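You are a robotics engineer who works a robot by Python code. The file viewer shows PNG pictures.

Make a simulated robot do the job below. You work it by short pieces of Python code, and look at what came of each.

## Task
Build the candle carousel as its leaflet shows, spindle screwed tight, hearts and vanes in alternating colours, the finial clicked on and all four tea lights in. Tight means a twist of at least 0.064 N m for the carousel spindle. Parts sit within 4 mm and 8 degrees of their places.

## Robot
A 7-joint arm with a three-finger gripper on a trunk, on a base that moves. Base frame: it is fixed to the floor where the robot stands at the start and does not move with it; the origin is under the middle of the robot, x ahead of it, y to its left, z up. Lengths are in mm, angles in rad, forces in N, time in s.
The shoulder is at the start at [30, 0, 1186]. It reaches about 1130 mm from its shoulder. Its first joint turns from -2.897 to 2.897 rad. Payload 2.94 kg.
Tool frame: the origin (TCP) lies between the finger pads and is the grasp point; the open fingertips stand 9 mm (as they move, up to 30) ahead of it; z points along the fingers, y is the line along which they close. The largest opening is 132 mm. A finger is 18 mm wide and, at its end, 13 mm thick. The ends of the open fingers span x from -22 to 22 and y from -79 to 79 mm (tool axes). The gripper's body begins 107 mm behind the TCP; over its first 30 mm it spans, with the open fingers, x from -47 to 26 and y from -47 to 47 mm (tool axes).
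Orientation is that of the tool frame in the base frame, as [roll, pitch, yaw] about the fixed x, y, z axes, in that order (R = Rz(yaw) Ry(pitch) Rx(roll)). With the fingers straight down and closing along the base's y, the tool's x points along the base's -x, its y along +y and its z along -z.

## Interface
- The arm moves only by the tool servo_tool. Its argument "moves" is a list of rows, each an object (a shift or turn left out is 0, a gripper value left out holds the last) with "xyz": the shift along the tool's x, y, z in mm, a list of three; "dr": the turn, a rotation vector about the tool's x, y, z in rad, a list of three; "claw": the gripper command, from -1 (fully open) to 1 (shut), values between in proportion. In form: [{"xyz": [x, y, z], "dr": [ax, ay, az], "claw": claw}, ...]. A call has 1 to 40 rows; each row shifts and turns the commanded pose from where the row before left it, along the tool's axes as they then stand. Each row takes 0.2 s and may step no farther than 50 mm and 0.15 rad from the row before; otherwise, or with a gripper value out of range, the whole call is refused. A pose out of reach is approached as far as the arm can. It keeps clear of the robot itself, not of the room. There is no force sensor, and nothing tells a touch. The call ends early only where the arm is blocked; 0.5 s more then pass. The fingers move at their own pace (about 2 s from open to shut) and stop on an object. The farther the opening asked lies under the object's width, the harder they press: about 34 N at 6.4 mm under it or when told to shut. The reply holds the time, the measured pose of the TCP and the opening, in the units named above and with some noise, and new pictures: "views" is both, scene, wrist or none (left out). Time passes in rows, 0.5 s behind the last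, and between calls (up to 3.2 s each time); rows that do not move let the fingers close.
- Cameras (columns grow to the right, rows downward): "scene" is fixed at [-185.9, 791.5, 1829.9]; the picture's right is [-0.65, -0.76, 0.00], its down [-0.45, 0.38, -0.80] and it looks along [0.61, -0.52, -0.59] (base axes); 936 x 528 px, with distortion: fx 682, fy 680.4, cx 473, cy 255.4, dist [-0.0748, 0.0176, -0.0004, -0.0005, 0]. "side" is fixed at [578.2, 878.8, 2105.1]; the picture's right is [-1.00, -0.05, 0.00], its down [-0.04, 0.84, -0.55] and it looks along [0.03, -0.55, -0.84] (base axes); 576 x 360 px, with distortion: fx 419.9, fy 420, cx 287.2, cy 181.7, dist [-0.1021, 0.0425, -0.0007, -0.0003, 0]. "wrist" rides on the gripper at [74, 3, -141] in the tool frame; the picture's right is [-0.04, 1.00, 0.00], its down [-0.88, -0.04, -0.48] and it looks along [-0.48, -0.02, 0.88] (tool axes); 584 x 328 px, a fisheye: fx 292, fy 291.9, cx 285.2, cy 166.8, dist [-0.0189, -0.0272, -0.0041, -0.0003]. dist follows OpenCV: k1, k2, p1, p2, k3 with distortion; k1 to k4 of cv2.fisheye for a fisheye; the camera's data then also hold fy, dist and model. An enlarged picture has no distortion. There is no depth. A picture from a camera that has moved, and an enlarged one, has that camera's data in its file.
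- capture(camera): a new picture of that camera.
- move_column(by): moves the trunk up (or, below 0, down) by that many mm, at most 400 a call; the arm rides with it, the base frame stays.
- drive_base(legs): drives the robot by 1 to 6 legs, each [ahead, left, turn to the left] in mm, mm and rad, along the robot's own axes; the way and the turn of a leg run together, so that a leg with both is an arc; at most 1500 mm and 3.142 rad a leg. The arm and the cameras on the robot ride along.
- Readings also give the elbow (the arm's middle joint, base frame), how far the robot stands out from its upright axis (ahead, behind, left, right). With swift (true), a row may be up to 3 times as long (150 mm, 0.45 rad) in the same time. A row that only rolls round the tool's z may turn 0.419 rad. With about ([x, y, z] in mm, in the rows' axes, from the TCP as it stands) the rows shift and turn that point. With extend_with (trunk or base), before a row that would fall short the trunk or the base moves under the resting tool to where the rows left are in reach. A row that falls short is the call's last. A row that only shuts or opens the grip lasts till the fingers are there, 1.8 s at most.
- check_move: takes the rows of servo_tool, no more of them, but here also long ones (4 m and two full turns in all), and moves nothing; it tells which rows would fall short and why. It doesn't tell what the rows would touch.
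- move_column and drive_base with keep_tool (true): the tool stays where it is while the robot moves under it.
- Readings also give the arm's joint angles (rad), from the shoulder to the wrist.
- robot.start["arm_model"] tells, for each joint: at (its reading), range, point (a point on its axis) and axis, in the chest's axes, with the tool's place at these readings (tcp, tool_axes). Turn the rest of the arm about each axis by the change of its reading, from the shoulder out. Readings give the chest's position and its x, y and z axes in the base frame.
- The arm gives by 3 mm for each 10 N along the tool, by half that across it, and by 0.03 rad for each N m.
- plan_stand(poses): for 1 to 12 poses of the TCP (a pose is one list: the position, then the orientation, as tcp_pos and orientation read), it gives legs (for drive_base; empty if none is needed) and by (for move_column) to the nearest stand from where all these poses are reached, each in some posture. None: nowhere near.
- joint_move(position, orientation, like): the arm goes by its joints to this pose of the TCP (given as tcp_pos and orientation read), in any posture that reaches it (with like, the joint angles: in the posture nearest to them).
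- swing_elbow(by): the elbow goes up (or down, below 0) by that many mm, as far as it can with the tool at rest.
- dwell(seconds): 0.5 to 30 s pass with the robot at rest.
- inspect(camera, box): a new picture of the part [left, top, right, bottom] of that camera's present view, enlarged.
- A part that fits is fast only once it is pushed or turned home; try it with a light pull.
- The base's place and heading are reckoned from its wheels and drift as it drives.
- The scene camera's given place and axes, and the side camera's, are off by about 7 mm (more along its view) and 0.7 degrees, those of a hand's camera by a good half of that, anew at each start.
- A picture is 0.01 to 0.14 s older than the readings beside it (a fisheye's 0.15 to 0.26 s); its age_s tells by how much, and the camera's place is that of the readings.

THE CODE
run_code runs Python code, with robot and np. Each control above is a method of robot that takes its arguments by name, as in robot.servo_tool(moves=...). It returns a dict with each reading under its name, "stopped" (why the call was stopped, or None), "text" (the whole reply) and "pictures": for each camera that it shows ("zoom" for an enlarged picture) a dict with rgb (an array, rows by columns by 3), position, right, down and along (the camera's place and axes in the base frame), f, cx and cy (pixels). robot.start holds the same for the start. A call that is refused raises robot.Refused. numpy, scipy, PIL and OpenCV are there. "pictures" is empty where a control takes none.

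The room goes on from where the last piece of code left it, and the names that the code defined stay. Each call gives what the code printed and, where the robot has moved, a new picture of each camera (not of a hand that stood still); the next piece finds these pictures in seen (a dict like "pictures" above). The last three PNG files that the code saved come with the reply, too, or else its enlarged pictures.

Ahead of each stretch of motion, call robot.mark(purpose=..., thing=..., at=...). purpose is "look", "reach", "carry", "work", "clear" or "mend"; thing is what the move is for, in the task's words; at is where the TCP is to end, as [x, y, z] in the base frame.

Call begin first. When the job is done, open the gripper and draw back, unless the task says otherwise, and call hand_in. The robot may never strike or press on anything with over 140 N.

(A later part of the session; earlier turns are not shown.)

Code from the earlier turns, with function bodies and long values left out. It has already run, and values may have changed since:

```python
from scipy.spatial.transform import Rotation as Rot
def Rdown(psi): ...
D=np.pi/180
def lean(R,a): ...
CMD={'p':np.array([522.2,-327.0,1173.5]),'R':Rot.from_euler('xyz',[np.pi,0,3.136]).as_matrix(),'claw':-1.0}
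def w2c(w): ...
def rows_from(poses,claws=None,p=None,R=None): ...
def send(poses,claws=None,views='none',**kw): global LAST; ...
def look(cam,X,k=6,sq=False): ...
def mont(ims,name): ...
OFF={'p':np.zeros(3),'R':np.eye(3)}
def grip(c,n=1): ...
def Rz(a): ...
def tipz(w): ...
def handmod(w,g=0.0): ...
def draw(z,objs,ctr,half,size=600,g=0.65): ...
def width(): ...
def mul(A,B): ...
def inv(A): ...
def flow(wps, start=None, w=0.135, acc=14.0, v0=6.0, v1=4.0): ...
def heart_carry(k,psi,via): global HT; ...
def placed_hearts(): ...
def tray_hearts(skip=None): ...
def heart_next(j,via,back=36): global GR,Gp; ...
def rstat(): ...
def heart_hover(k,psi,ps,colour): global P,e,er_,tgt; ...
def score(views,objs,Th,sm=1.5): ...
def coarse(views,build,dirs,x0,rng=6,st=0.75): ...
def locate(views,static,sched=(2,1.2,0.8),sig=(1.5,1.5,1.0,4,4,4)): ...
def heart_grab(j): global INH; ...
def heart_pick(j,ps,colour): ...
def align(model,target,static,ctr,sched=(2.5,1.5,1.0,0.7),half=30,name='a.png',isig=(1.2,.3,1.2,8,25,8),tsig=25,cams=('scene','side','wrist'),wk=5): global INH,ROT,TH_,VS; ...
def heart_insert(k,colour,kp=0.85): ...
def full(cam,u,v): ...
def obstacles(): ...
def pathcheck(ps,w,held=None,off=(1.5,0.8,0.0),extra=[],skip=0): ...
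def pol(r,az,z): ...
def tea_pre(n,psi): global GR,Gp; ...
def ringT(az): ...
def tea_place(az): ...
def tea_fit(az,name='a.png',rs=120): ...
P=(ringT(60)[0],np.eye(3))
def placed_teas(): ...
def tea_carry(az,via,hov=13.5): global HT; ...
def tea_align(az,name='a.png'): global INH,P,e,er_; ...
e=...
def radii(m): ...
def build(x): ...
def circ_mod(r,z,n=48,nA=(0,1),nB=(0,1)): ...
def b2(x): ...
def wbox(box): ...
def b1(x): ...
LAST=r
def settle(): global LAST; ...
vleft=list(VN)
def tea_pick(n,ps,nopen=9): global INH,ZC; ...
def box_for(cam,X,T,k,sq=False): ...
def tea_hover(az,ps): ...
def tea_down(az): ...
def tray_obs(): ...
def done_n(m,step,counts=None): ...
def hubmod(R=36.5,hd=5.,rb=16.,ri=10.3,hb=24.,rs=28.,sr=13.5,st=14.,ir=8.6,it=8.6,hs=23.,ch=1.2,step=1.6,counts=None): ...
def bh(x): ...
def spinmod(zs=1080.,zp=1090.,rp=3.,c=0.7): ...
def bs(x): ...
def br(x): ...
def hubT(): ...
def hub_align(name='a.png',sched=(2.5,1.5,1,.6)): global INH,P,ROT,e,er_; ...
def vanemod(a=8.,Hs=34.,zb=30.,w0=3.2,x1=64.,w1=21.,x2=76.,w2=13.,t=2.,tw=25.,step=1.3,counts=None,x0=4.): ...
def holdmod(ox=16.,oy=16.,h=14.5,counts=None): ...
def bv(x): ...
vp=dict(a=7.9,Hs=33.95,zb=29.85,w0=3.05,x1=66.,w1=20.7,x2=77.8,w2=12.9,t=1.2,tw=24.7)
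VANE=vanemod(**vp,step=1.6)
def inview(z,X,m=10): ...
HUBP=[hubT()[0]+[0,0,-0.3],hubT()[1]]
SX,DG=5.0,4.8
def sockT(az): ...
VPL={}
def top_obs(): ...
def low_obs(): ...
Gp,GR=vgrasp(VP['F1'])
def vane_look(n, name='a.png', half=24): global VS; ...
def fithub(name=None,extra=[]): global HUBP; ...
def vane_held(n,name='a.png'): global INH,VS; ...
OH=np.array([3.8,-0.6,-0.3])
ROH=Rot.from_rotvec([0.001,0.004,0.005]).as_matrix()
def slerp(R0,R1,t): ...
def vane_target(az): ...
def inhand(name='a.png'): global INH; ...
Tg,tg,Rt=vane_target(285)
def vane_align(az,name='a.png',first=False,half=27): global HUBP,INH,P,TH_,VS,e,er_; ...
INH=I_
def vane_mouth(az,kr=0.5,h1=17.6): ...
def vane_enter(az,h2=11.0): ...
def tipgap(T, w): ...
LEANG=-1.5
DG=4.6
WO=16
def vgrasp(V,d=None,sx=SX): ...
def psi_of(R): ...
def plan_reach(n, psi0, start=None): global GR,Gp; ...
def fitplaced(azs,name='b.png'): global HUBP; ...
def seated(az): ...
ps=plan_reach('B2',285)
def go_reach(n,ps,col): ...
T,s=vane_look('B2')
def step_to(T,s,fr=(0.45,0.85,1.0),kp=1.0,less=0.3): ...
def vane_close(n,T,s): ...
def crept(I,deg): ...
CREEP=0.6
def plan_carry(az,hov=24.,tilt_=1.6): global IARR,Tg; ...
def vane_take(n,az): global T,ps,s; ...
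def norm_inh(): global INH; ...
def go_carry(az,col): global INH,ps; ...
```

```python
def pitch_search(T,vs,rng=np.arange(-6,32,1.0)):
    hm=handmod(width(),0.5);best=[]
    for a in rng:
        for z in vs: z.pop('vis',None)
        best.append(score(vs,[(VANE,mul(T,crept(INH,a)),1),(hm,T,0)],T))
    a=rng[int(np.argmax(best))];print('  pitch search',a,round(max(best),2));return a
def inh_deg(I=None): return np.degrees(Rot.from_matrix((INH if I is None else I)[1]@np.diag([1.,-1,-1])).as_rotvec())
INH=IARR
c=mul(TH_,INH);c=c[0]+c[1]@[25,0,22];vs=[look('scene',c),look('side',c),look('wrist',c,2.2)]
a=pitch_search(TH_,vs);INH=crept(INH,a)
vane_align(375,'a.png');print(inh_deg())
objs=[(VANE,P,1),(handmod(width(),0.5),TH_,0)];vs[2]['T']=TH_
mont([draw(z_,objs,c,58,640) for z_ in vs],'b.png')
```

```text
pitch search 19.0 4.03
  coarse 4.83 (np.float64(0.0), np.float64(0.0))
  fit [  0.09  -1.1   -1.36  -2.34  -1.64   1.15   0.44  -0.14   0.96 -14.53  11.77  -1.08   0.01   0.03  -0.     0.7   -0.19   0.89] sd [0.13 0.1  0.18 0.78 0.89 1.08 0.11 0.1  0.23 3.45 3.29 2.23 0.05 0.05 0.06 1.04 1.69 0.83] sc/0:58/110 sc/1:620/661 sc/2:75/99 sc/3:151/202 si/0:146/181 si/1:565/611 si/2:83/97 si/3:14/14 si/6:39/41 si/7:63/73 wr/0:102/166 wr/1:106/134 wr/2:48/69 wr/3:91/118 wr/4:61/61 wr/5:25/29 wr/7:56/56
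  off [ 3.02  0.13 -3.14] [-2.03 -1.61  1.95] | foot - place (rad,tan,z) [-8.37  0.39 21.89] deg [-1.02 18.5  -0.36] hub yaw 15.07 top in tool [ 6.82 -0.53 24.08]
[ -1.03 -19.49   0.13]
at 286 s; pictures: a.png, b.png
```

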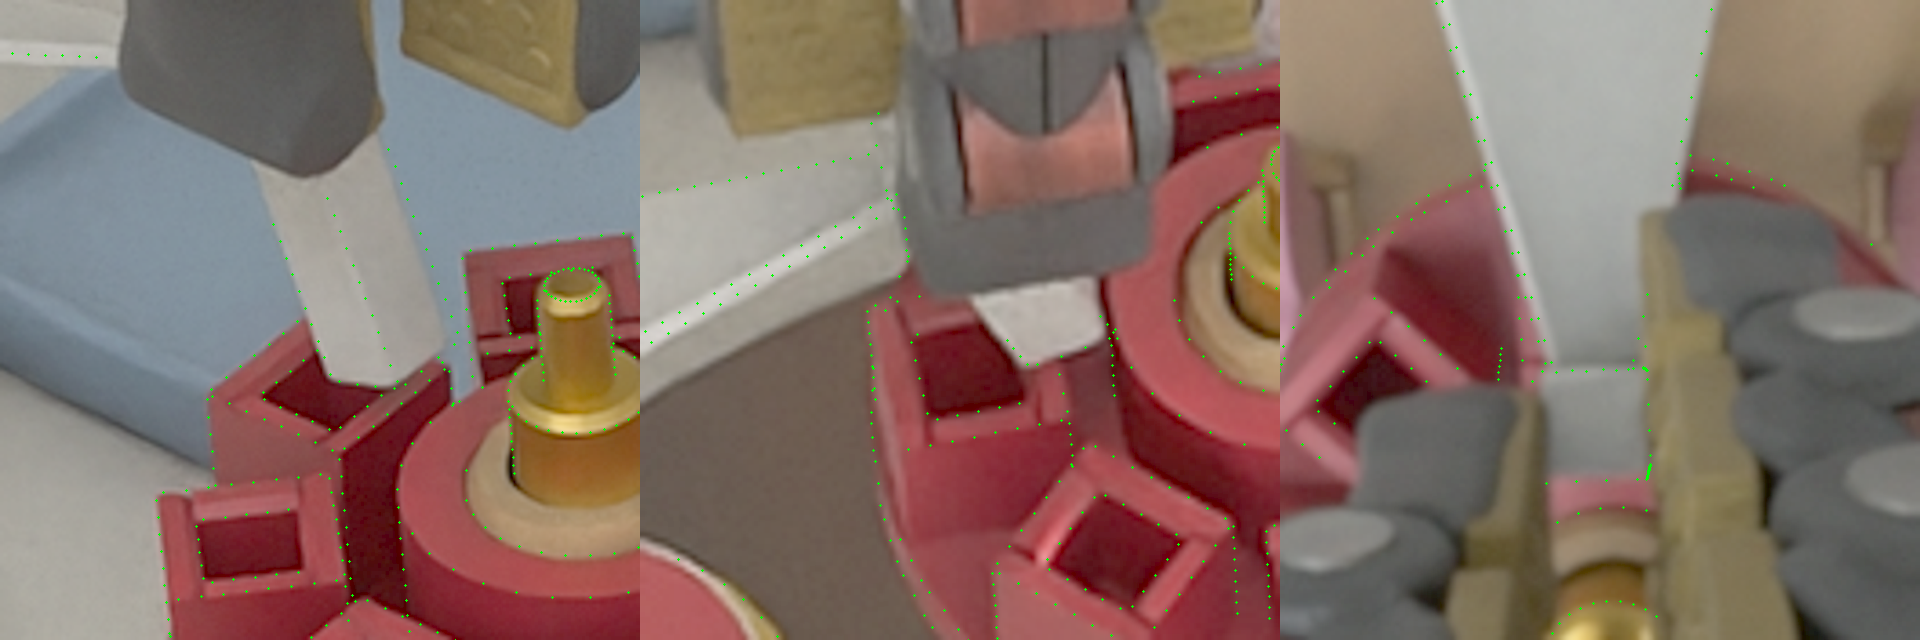

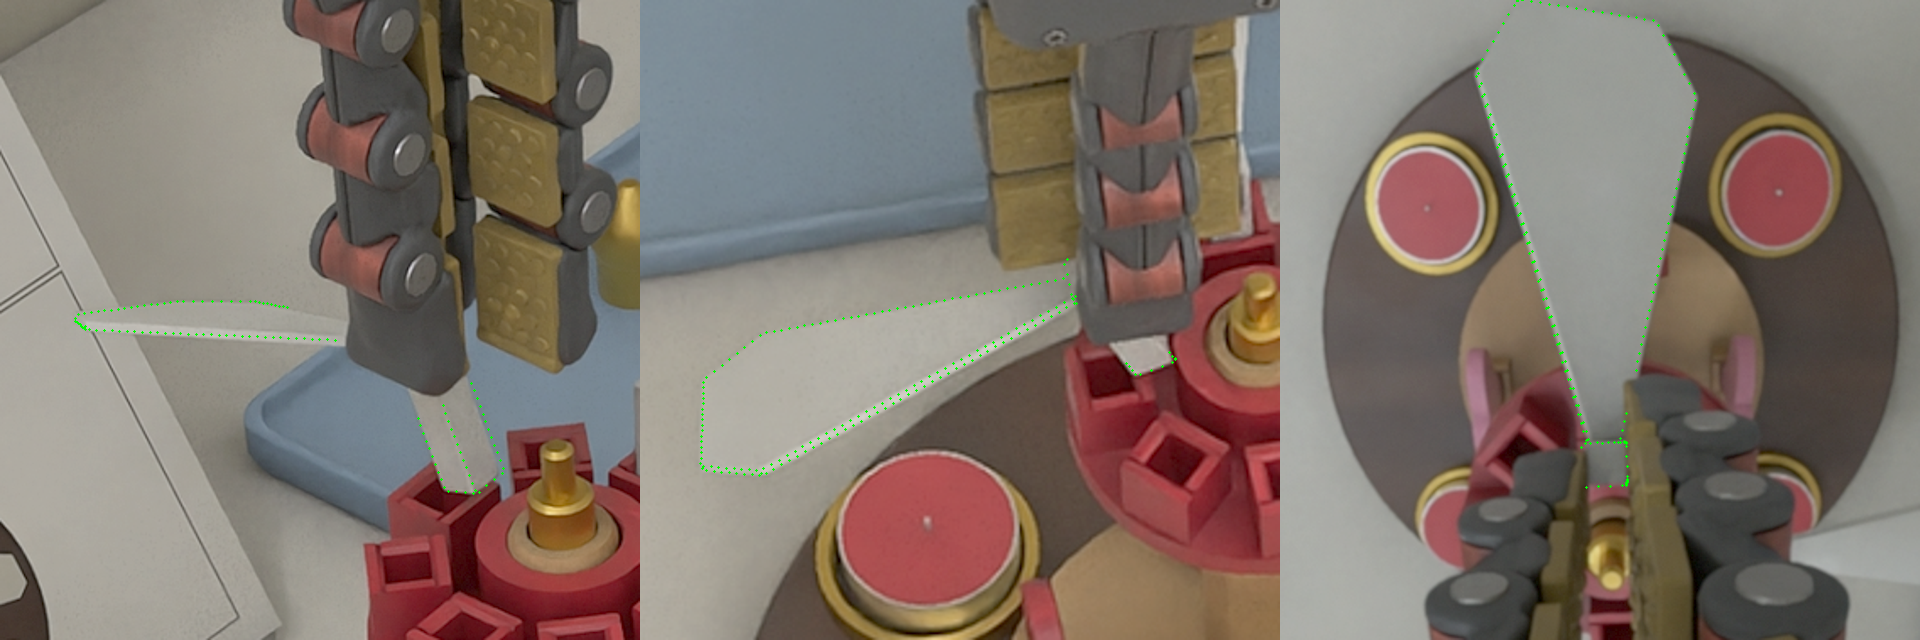

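```python
St=sockT(375);p0=CMD['p'].copy();R=CMD['R']
ps=[(p0+St[1]@[a,0.15,b],R) for a,b in [(-7.5,0.9),(-14.3,1.6),(-18.8,2.0),(-20.8,2.0)]]
robot.mark(purpose='mend',thing='white vane',at=list(ps[-1][0]+OFF['p']))
send(ps);settle()
def crept(I,deg,h=32.): return mul(I,mul(mul((np.array([0,0,h]),np.eye(3)),(np.zeros(3),Rot.from_rotvec([0,deg*D,0]).as_matrix())),(np.array([0,0,-h]),np.eye(3))))
def refind(rng):
    global INH
    T=(CMD['p']+OFF['p'],OFF['R']@CMD['R']);c=mul(T,INH);c=c[0]+c[1]@[25,0,22];vs=[look('scene',c),look('side',c),look('wrist',c,2.2)]
    a=pitch_search(T,vs,rng);INH=crept(INH,a)
refind(np.arange(-26,8,1.0));vane_align(375,'a.png',half=34);print(inh_deg())
```

```text
t 287.4 cmd [ 633.74  258.75 1135.46] err [ 4.66  1.75 -1.66] rot err mrad [1.73 0.95 0.86] w 8.2 q [-0.52 -0.01  0.34  1.52  0.    1.27 -2.88]  
  pitch search -15.0 4.29
  coarse 4.75 (np.float64(1.5), np.float64(0.0))
  fit [ 0.66 -1.28 -0.85 -1.96  0.33 -0.18  0.26 -0.05  0.63 -5.62 -7.25 -8.55 -0.08 -0.02 -0.    0.66 -0.07  0.  ] sd [0.1  0.09 0.19 0.75 0.77 1.01 0.08 0.08 0.22 3.1  3.23 1.73 0.05 0.05 0.06 1.03 1.72 0.85] sc/0:98/149 sc/1:602/640 sc/2:72/96 sc/3:133/186 si/0:136/198 si/1:552/601 si/2:18/21 si/6:39/41 si/7:63/73 wr/0:127/199 wr/1:190/224 wr/2:23/29 wr/3:103/130 wr/4:46/46 wr/5:22/29 wr/6:11/13 wr/7:55/56
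  off [ 4.75 -0.09 -2.04] [0.12 2.66 0.9 ] | foot - place (rad,tan,z) [-19.42  -0.12  22.78] deg [-1.24  4.13  0.2 ] hub yaw 15.07 top in tool [ 6.59 -0.6  24.61]
[-1.38 -4.91 -0.49]
at 288 s; pictures: scene, wrist, side, a.png
```

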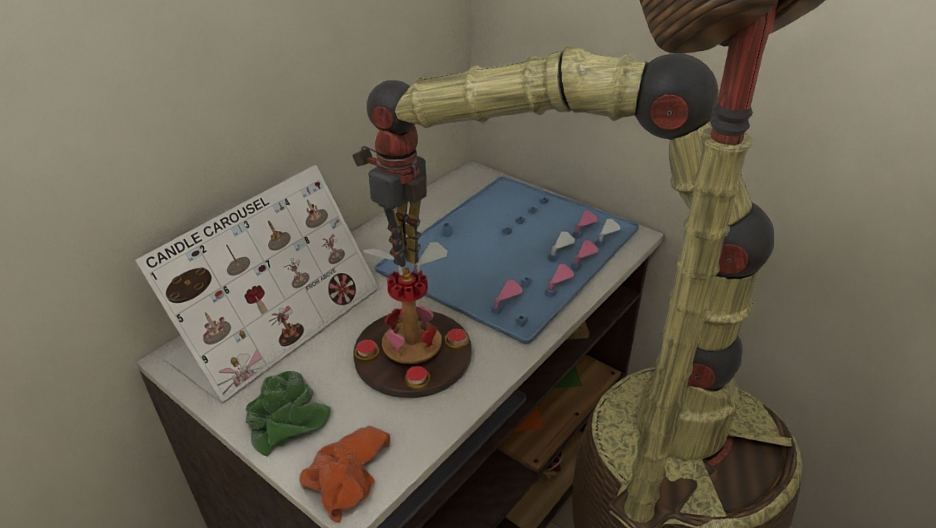

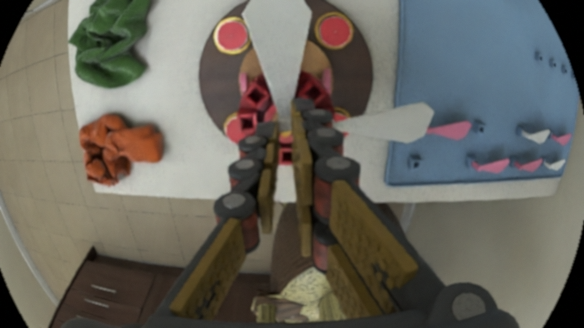

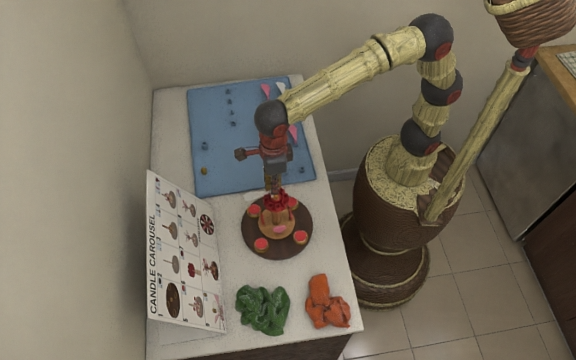

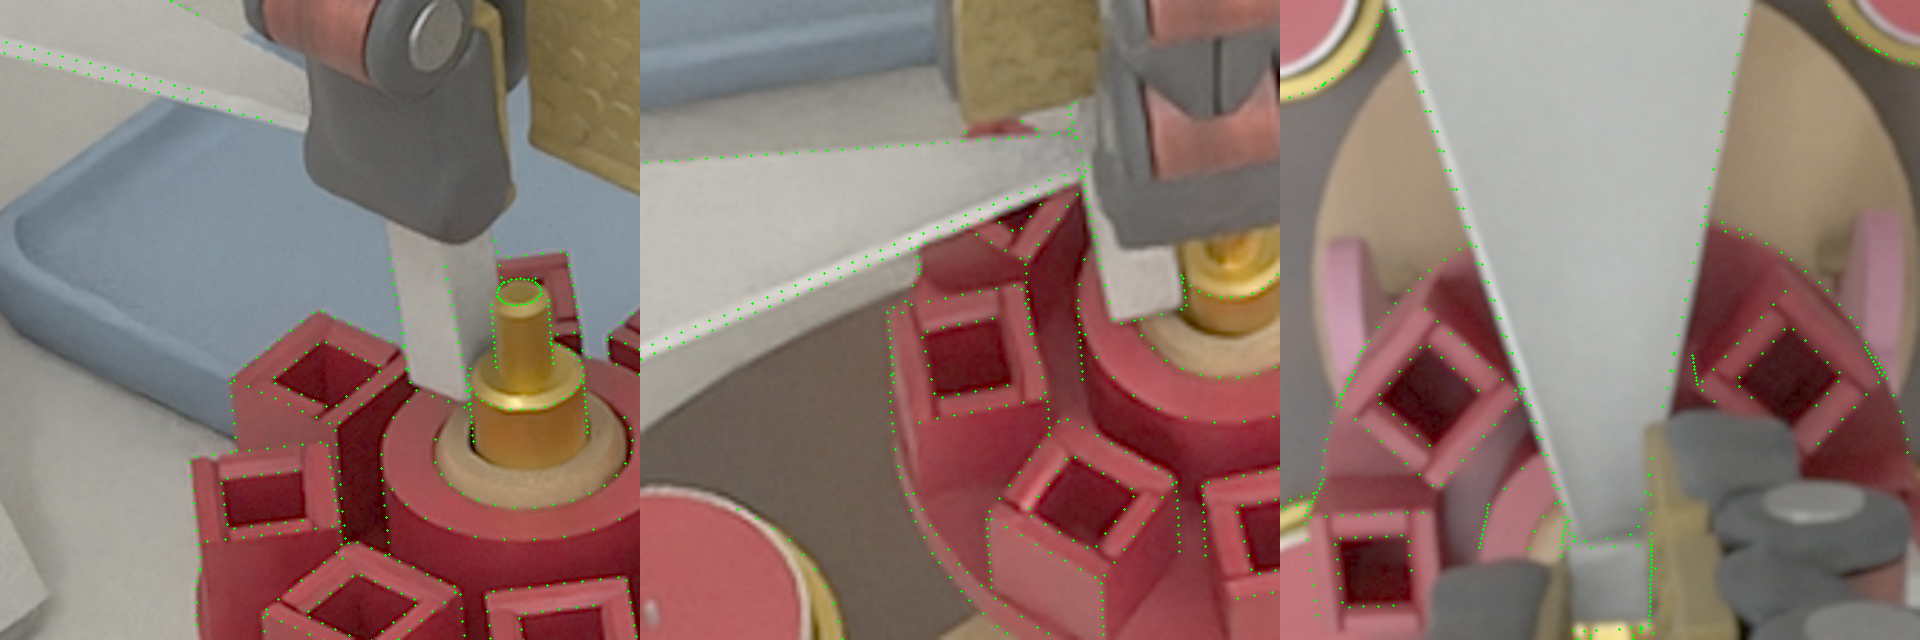

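```python
St=sockT(375);p0=CMD['p'].copy();R=CMD['R']
ps=[(p0+St[1]@[a,0.0,b],R) for a,b in [(11,-0.8),(20.5,-2.9),(23.2,-4.9),(23.5,-7.2),(23.5,-8.7)]]
robot.mark(purpose='carry',thing='white vane',at=list(mul(St,inv(INH))[0]))
send(ps);settle();OFF['p']=np.array([3.0,0,-2.6])
refind(np.arange(-6,24,1.0));vane_align(375,'a.png',first=True,half=30);print(inh_deg(),1000*HUBP[1][:2,2])
```

```text
t 289.2 cmd [ 656.43  264.86 1126.74] err [4.17 1.14 0.36] rot err mrad [0.97 3.85 0.86] w 8.2 q [-0.51  0.05  0.34  1.47  0.    1.27 -2.9 ]  
  pitch search -1.0 4.31
  coarse 4.68 (np.float64(0.75), np.float64(-1.5))
  fit [  0.64  -1.6   -1.26  -0.43   0.32  -0.86  -0.09  -0.03   0.51   1.42 -15.23  -0.25  -0.19   0.04   0.48  -7.27  26.81  -7.47] sd [0.12 0.09 0.16 0.75 0.85 1.03 0.09 0.08 0.21 3.03 3.22 1.81 0.05 0.05 0.06 1.03 1.82 0.84] sc/0:116/161 sc/1:619/669 sc/2:73/99 sc/3:140/203 si/0:136/202 si/1:557/602 si/2:82/97 si/3:26/28 si/6:38/41 si/7:62/73 wr/0:120/199 wr/1:83/108 wr/2:56/68 wr/3:94/116 wr/4:62/63 wr/5:25/28 wr/7:52/56
  off [ 3.57 -0.63 -0.85] [0.36 3.28 0.3 ] | foot - place (rad,tan,z) [ 2.36 -0.1  15.14] deg [-1.15  2.44  0.62] hub yaw 14.65 top in tool [ 6.51 -0.63 25.11]
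[-1.29 -4.78 -0.53] [27.47  7.02]
at 290 s; pictures: scene, wrist, side, a.png
```

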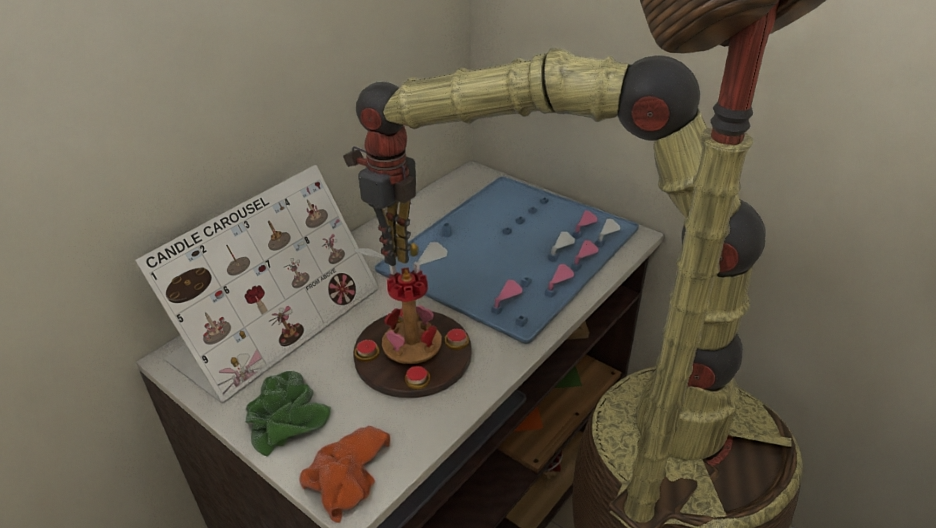

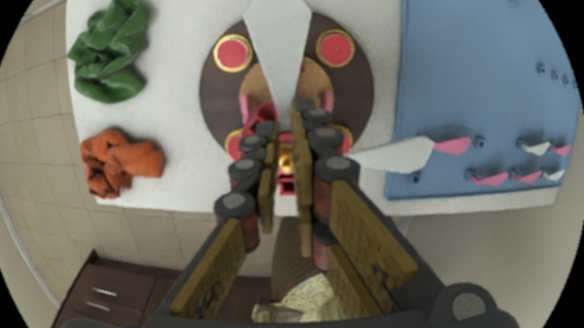

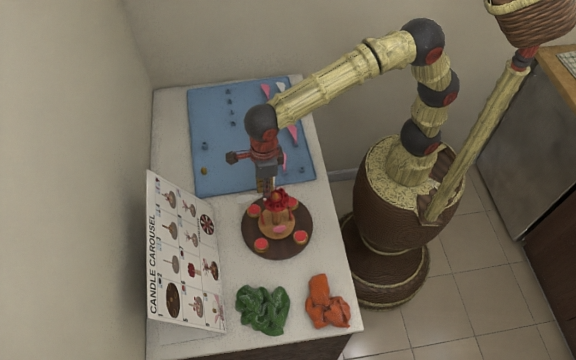

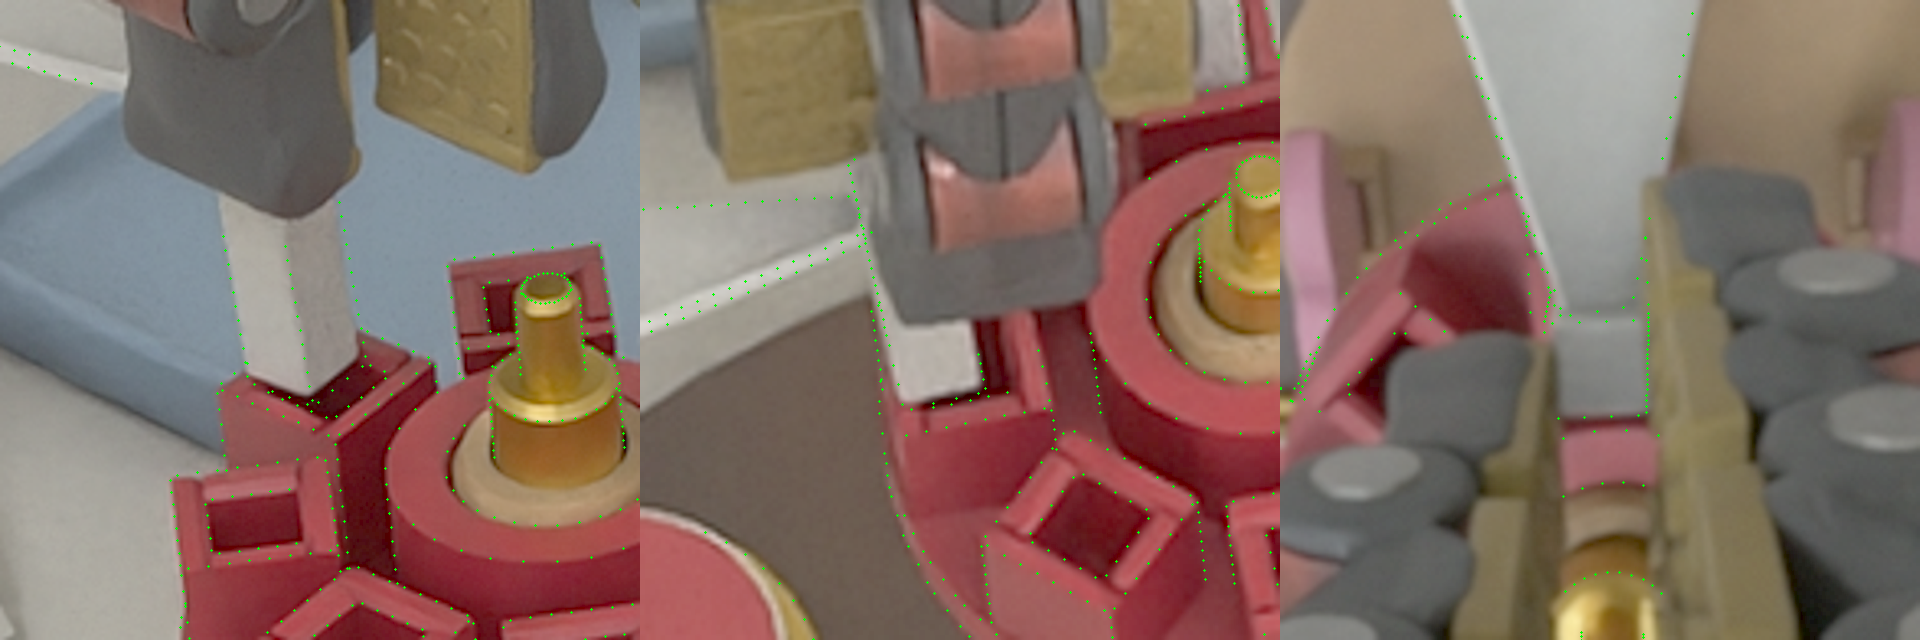

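```python
Hl=[np.array([634.04,257.5,1046.25]),Rz(psi_of(HUBP[1])*D)];rel={a:mul(inv(HUBP),VPL[a]) for a in VPL};HUBP=Hl
for a in rel: VPL[a]=mul(HUBP,rel[a])
St=sockT(375);el=St[1].T@(P[0]-St[0]);print(el);p0=CMD['p'].copy();R=CMD['R']
d=np.array([-el[0]-0.3,-el[1],0])
robot.mark(purpose='mend',thing='white vane',at=list(mul(St,inv(INH))[0]))
send([(p0+St[1]@(d*a)+[0,0,b],R) for a,b in [(0.15,3.4),(0.8,4.2),(1,3.6)]]);settle();OFF['p']=np.array([3.6,0,-2.2])
vane_align(375,'a.png',first=True,half=30);print(inh_deg(),1000*HUBP[1][:2,2])
```

```text
[ 2.78 -0.02 14.71]
t 290.7 cmd [ 653.45  264.11 1130.34] err [ 3.55  1.79 -0.74] rot err mrad [0.46 5.79 0.85] w 8.2 q [-0.51  0.04  0.34  1.47  0.    1.27 -2.89]  
  coarse 4.66 (np.float64(1.5), np.float64(-1.5))
  fit [ 0.79 -1.48 -0.77 -1.25  0.46 -0.22 -0.    0.03  0.16 -1.53 -0.54 -0.22 -0.2   0.25 -0.06  2.45  1.55 -8.92] sd [0.12 0.09 0.17 0.77 0.85 1.03 0.09 0.08 0.21 3.11 3.18 1.83 0.05 0.05 0.06 1.01 1.71 0.82] sc/0:105/162 sc/1:612/656 sc/2:76/99 sc/3:149/202 si/0:139/202 si/1:558/604 si/2:84/97 si/3:18/22 si/6:38/41 si/7:63/73 wr/0:116/199 wr/1:112/150 wr/2:54/68 wr/3:103/119 wr/4:59/62 wr/5:23/29 wr/7:56/56
  off [ 3.82 -0.09 -1.23] [-0.55  6.32  0.21] | foot - place (rad,tan,z) [-0.01  0.4  17.84] deg [-1.4   4.22  1.15] hub yaw 14.13 top in tool [ 6.51 -0.6  25.27]
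[-1.37 -4.81 -0.54] [ 1.54 -2.45]
at 291 s; pictures: scene, wrist, side, a.png
```

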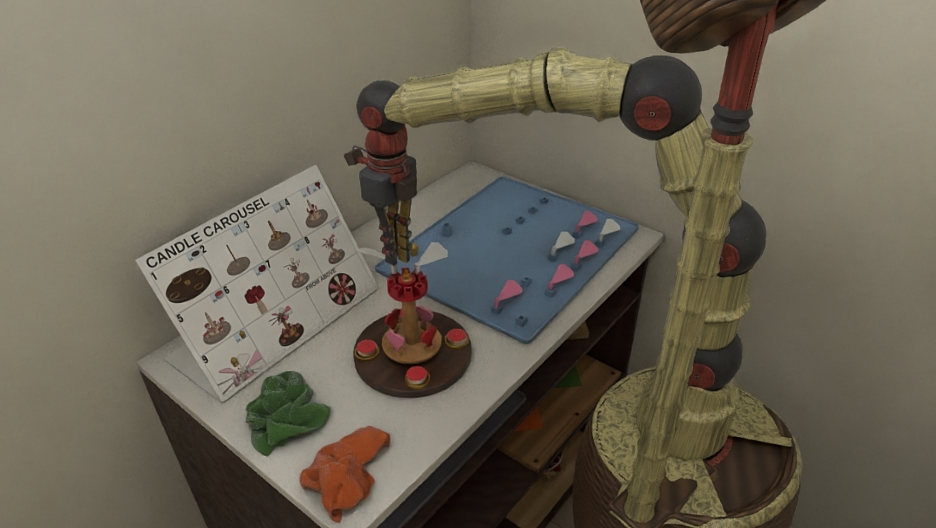

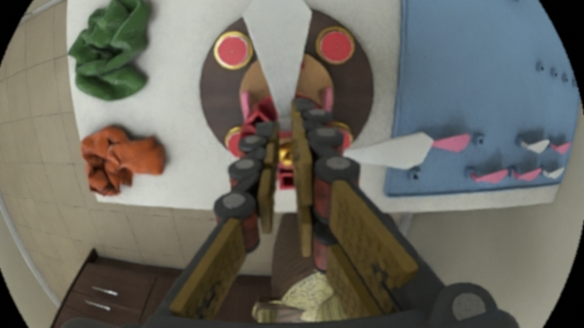

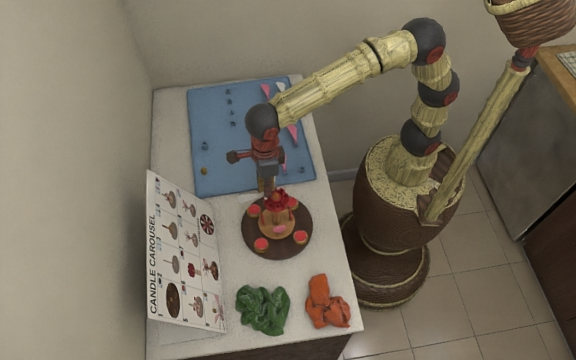

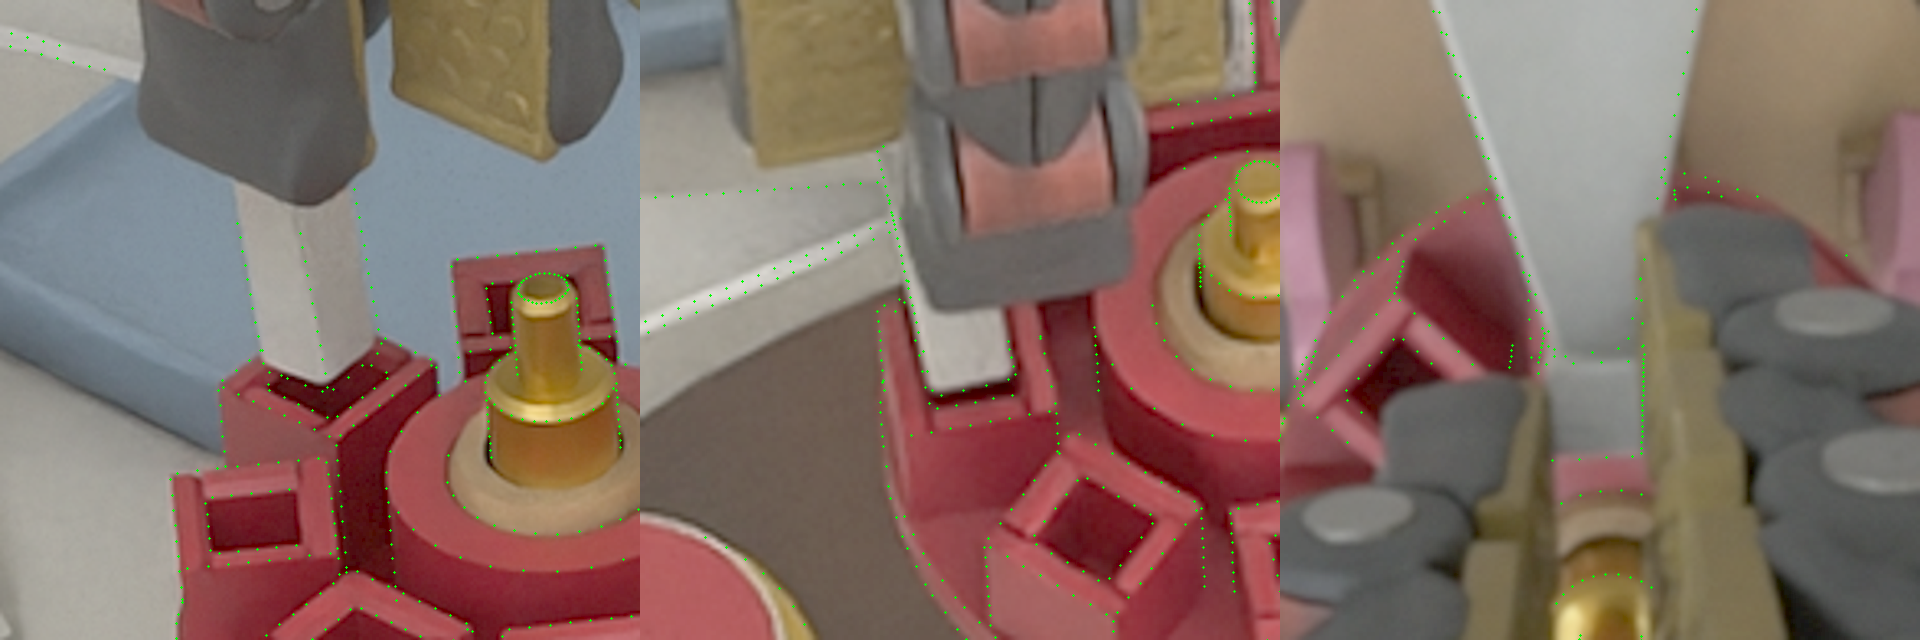

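```python
def vane_in(az,h2=7.5,lead=0.35):
    St=sockT(az);el=St[1].T@e;h=el[2];p0=CMD['p'].copy();R=CMD['R'];ax=St[1].T@P[1][:,2]
    d0=np.array([0.1-el[0],-el[1]*0.8,0]);ps=[]
    hs=([h-0.3] if np.hypot(*d0[:2])>0.7 else [])+[15.8,13.4,10.6,h2]
    for z in hs:
        dep=max(0,14.5-z);ex=np.clip(32*ax[0]-1.0,0,3)*min(1,dep/7)*0.75
        ps.append((p0+St[1]@(d0+[-ex,0,0])+[0,0,z-h],R))
    send(ps);settle();vane_align(az,'c.png',half=30);print('  ',inh_deg(),'hub axis',1000*HUBP[1][:2,2],'gaps',tipgap(TH_,8.1))
robot.mark(purpose='carry',thing='white vane',at=list(mul(St,inv(INH))[0]))
vane_in(375,7.8)
```

```text
t 292.3 cmd [ 652.7   263.59 1120.3 ] err [ 5.2   1.11 -0.7 ] rot err mrad [0.46 5.79 0.85] w 8.2 q [-0.51  0.04  0.35  1.49  0.    1.25 -2.9 ]  
  coarse 4.7 (np.float64(-0.75), np.float64(-0.75))
  fit [ 0.11 -1.   -1.02 -1.57 -0.18 -1.09 -0.09  0.02  0.19 -1.1   3.18 -0.71  0.63  0.3  -0.05  5.81  2.96  1.41] sd [0.12 0.09 0.17 0.77 0.89 1.06 0.09 0.08 0.23 3.36 3.44 1.83 0.06 0.05 0.06 1.05 1.79 0.85] sc/0:90/139 sc/1:592/655 sc/2:78/99 sc/3:140/202 si/0:117/184 si/1:530/580 si/2:89/97 si/3:13/13 si/6:38/41 si/7:62/73 wr/0:120/195 wr/1:103/127 wr/2:50/66 wr/3:84/102 wr/4:62/63 wr/5:23/28 wr/7:52/56
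  off [ 4.75 -0.39 -1.69] [-0.65  5.62 -0.12] | foot - place (rad,tan,z) [-0.68 -0.64  7.24] deg [-1.84  3.92  1.07] hub yaw 14.22 top in tool [ 6.41 -0.58 25.46]
   [-1.44 -4.63 -0.58] hub axis [ 4.51 -8.26] gaps (np.float64(2.43), np.float64(10.75), {285: np.float64(8.7)})
at 293 s; pictures: scene, wrist, side, c.png
```

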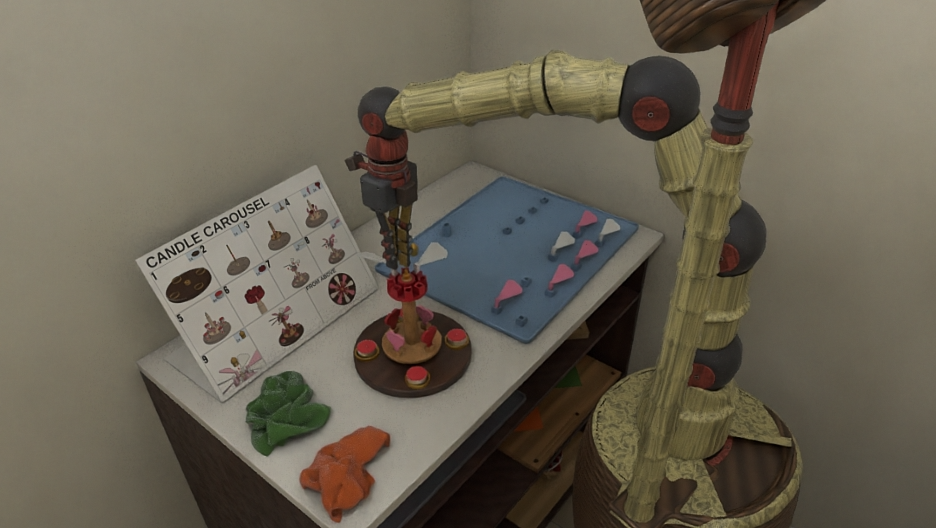

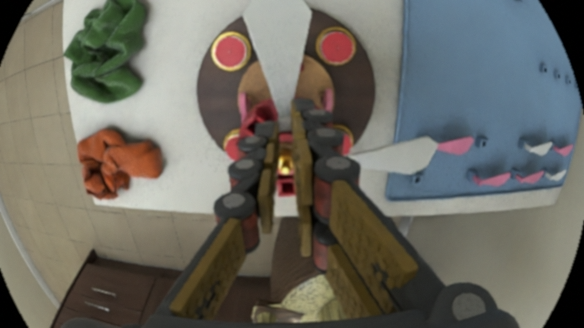

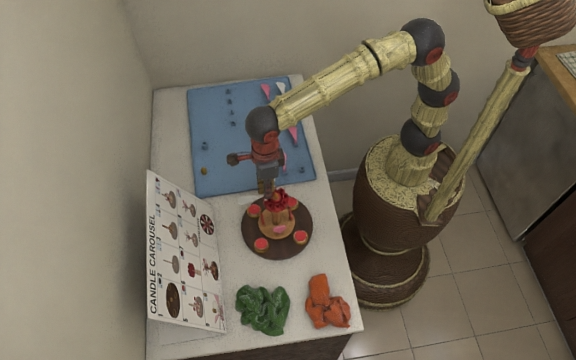

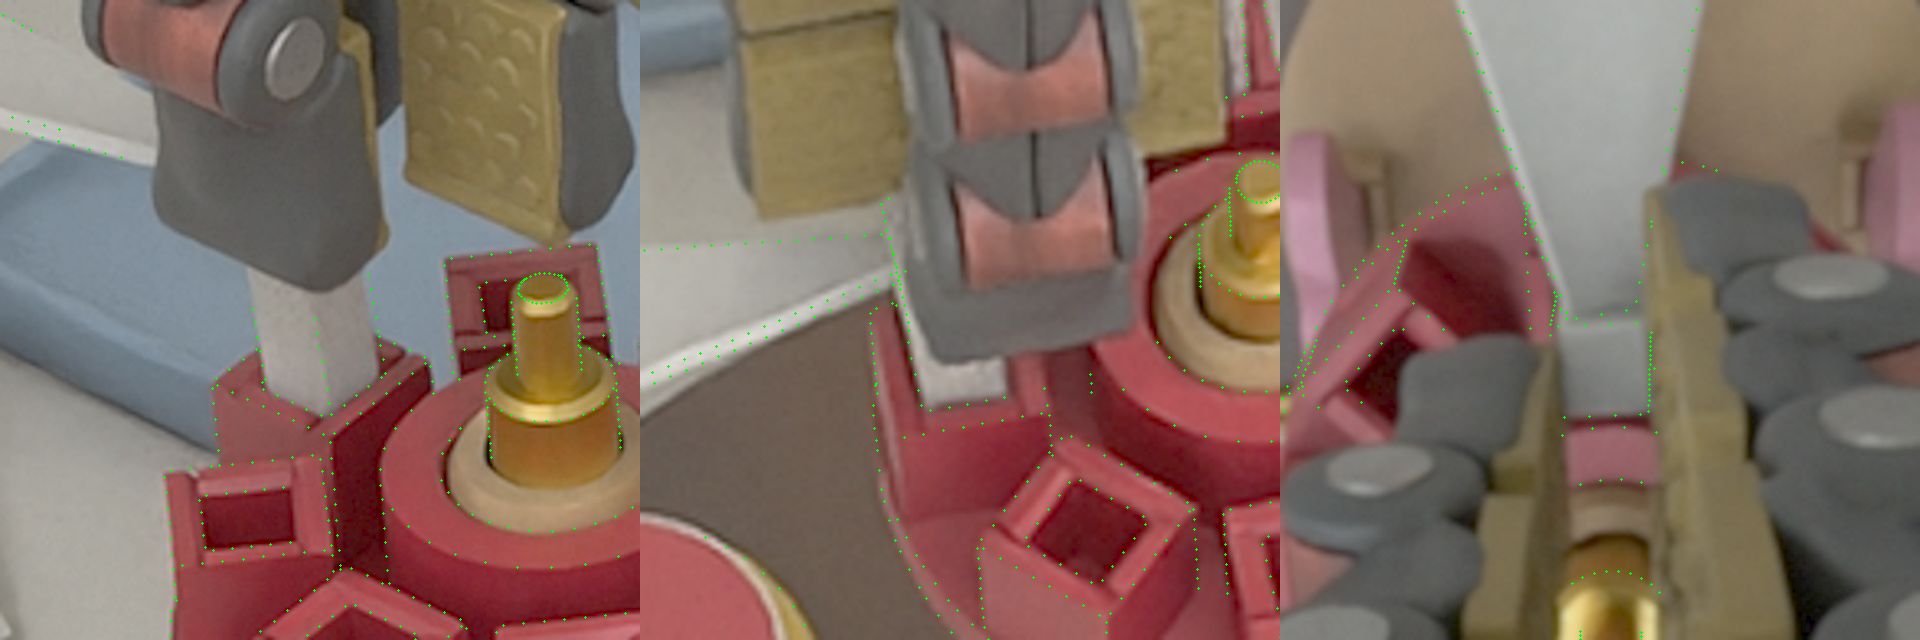

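```python
def vane_home(az,rest=0.2):
    St=sockT(az);el=St[1].T@e;top=St[1].T@(P[0]+P[1]@[0,0,31]-St[0]);h=el[2];p0=CMD['p'].copy();R=CMD['R']
    d=St[1]@[-(top[0]-0.4)*0.9,-top[1]*0.4,0];print('  top',top,'gaps at end',tipgap((TH_[0]+d-[0,0,h-rest],TH_[1]),8.1))
    fs=(0.3,0.68,1.0) if h<8.5 else (0.25,0.55,0.82,1.0)
    send([(p0+d*min(1,f*2)-[0,0,(h-rest)*f],R) for f in fs]);settle();vane_align(az,'c.png',half=30);print('  ',inh_deg(),'hub axis',1000*HUBP[1][:2,2],'gaps',tipgap(TH_,8.1))
vane_home(375)
```

```text
top [ 1.43  0.38 38.15] gaps at end (np.float64(2.19), np.float64(3.72), {285: np.float64(8.15)})
t 293.6 cmd [ 651.84  263.21 1113.26] err [ 3.66  0.79 -0.86] rot err mrad [0.46 5.79 0.85] w 8.2 q [-0.51  0.04  0.35  1.5   0.    1.24 -2.9 ]  
  coarse 4.53 (np.float64(0.0), np.float64(0.75))
  fit [ 0.82 -1.17 -0.87 -0.35  0.25 -0.31 -0.03  0.1  -0.05  0.35 -0.05 -1.46 -0.93 -0.84  0.23  0.45  7.59 21.2 ] sd [0.13 0.09 0.19 0.77 0.9  1.09 0.08 0.09 0.23 3.57 3.58 1.91 0.06 0.05 0.06 1.03 1.82 0.84] sc/0:80/126 sc/1:596/633 sc/2:80/99 sc/3:146/202 si/0:125/179 si/1:512/555 si/2:72/97 si/3:2/2 si/6:37/41 si/7:63/73 wr/0:102/189 wr/1:97/126 wr/2:56/67 wr/3:76/90 wr/4:61/63 wr/5:23/28 wr/7:56/56
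  off [ 4.4  -0.36 -1.71] [-0.01  5.84  0.41] | foot - place (rad,tan,z) [-0.91 -0.76  0.21] deg [-1.88  3.52 -0.04] hub yaw 15.43 top in tool [ 6.39 -0.48 25.41]
   [-1.42 -4.63 -0.66] hub axis [12.28 -8.53] gaps (np.float64(1.98), np.float64(3.7), {285: np.float64(8.79)})
at 294 s; pictures: scene, wrist, side, c.png
```

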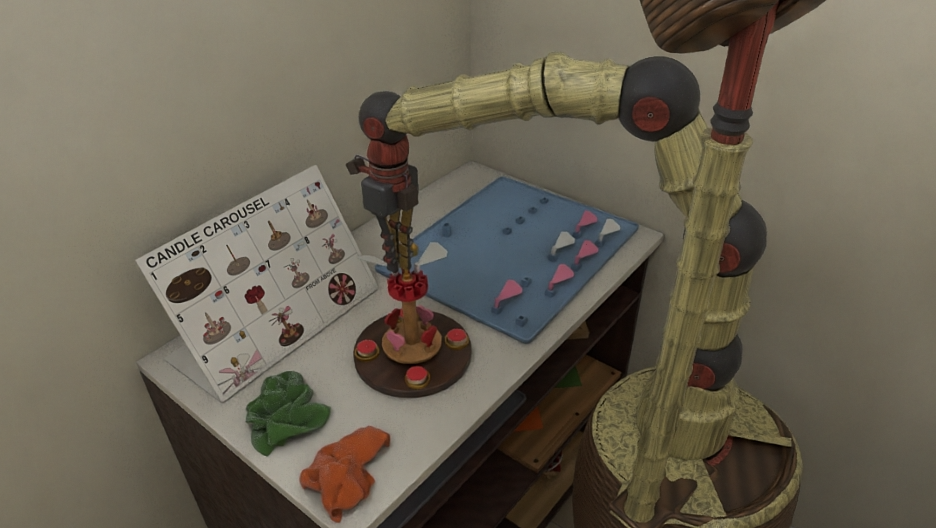

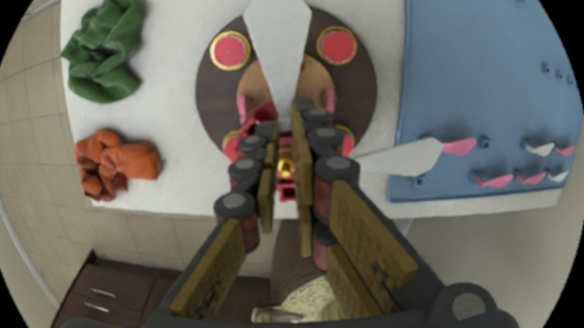

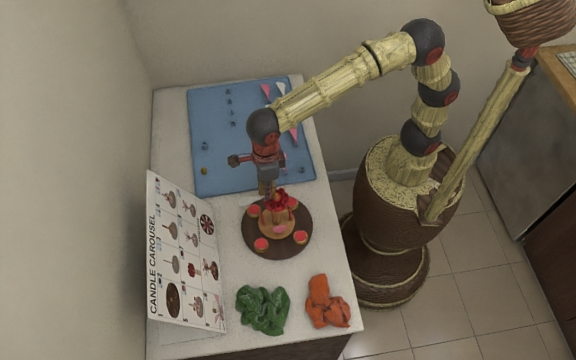

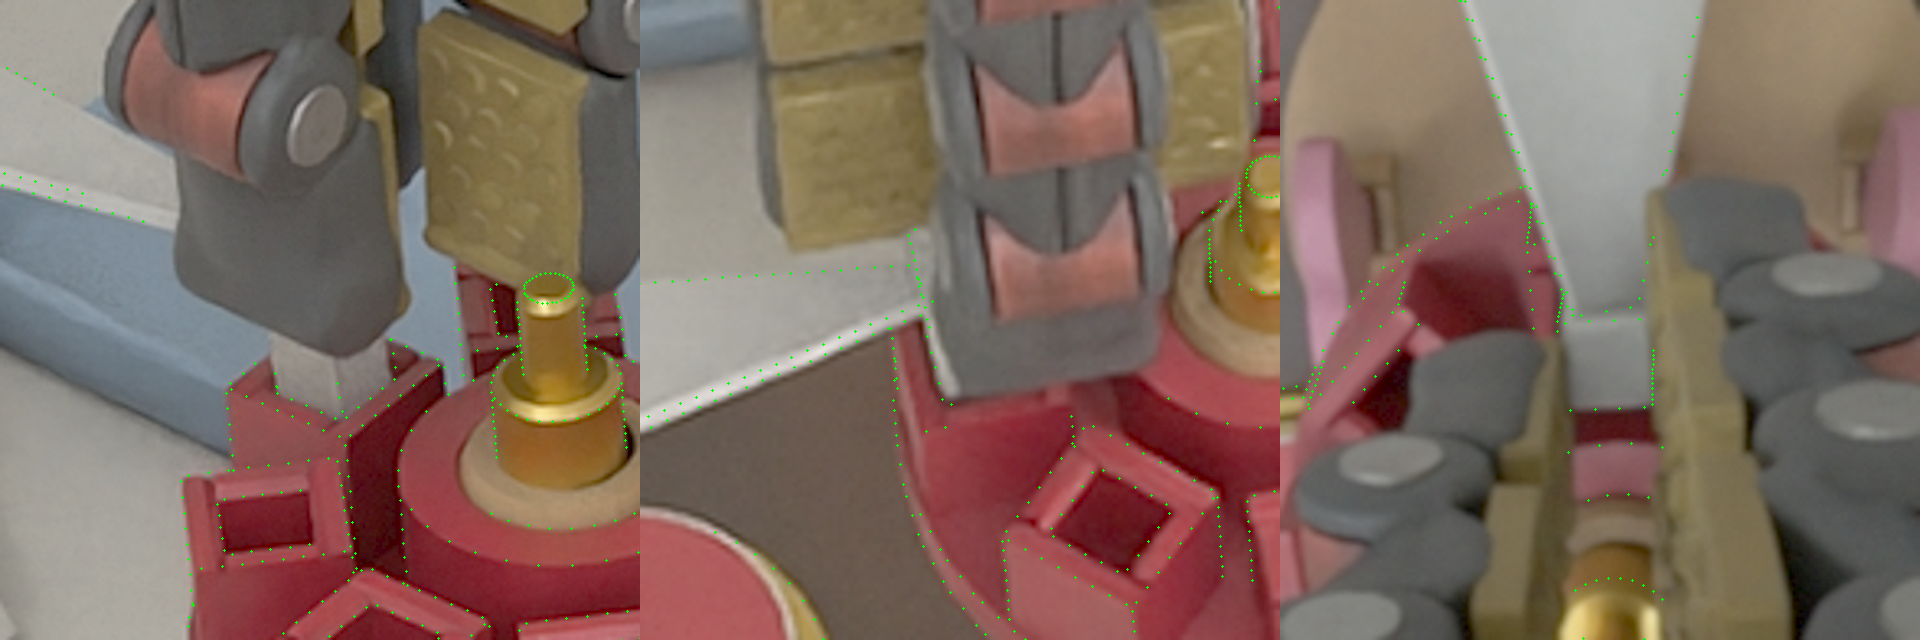

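```python
SX=6.5;DG=4.9;LEANG=0.5;CREEP=0.15;OV=np.array([3.2,0.0,-1.0]);OH=np.array([4.0,-0.3,-1.8])
def vgrasp(V,d=None,sx=None):
    d=DG if d is None else d;sx=SX if sx is None else sx
    R=lean(V[1]@np.diag([1.,-1,-1]),LEANG*D);return V[0]+V[1]@[0,0,34-d]-R@[sx,-0.2,tipz(8)],R
vp['t']=1.7;VANE=vanemod(**vp,step=1.6)
seated(375)
ps=plan_reach('B3',375);assert pathcheck(ps,WO,extra=low_obs()+top_obs(),off=(4,-.3,-1.5))>1.5
print([np.round(p[0]) for p in ps])
go_reach('B3',ps,'white');fitplaced([285,375]);T,s=vane_look('B3')
```

```text
clearance {'rotor': (17.6, 0), 'spindle': (5.3, 0), 'hub': (18.6, 0), 'spin2': (5.9, 0), 'v285': (4.5, 0), 'v375': (4.0, 0), 'vaneF2': (21.6, 17), 'vaneB3': (3.6, 18), 'vaneF3': (22.2, 18)} rows 19
[array([ 652.,  263., 1125.]), array([ 652.,  254., 1140.]), array([ 653.,  238., 1141.]), array([ 654.,  212., 1141.]), array([ 655.,  175., 1140.]), array([ 656.,  134., 1135.]), array([ 658.,   96., 1127.]), array([ 659.,   62., 1116.]), array([ 660.,   27., 1102.]), array([ 661.,   -8., 1088.]), array([ 662.,  -39., 1074.]), array([ 663.,  -73., 1057.]), array([ 665., -111., 1035.]), array([ 666., -141., 1018.]), array([ 666., -158., 1004.]), array([ 667., -167.,  992.]), array([ 667., -170.,  977.]), array([ 667., -170.,  962.]), array([ 667., -170.,  952.])]
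t 295.1 cmd [ 651.84  263.21 1113.26] err [ 4.26  1.59 -0.36] rot err mrad [ 3.11  7.51 -1.11] w 16.0 q [-0.51  0.04  0.36  1.5   0.    1.24 -2.9 ]  
t 300.1 cmd [ 666.78 -170.5   952.22] err [ 4.22  2.3  -0.52] rot err mrad [1.73 4.54 5.97] w 16.0 q [ 0.35  0.08  0.52  1.64  0.07  0.95 -2.21]  
  hub [ 633.94  257.83 1046.37] yaw 14.3 axis [2.28 0.19]
  vane 285 [-0.59 -0.39 -0.23] deg [-0.69  2.82  0.06]
  vane 375 [-0.53 -0.02 -0.51] deg [ 0.38  2.63 -0.01]
  coarse 2.19 (np.float64(-1.5), np.float64(-0.75))
  fit [-1.26 -0.7  -0.17 -0.49 -2.12  0.92] sd [0.12 0.1  0.17 1.7  2.48 0.66] wr/0:13/15 wr/1:155/177 wr/4:148/200 wr/8:48/61 wr/11:52/73 wr/12:28/52
  off [ 2.46  1.22 -0.7 ] [1.12 2.19 6.92] | stem top in tool [ 7.92 -0.54 32.29] tip 28.0
at 301 s; pictures: scene, wrist, side, b.png, a.png
```

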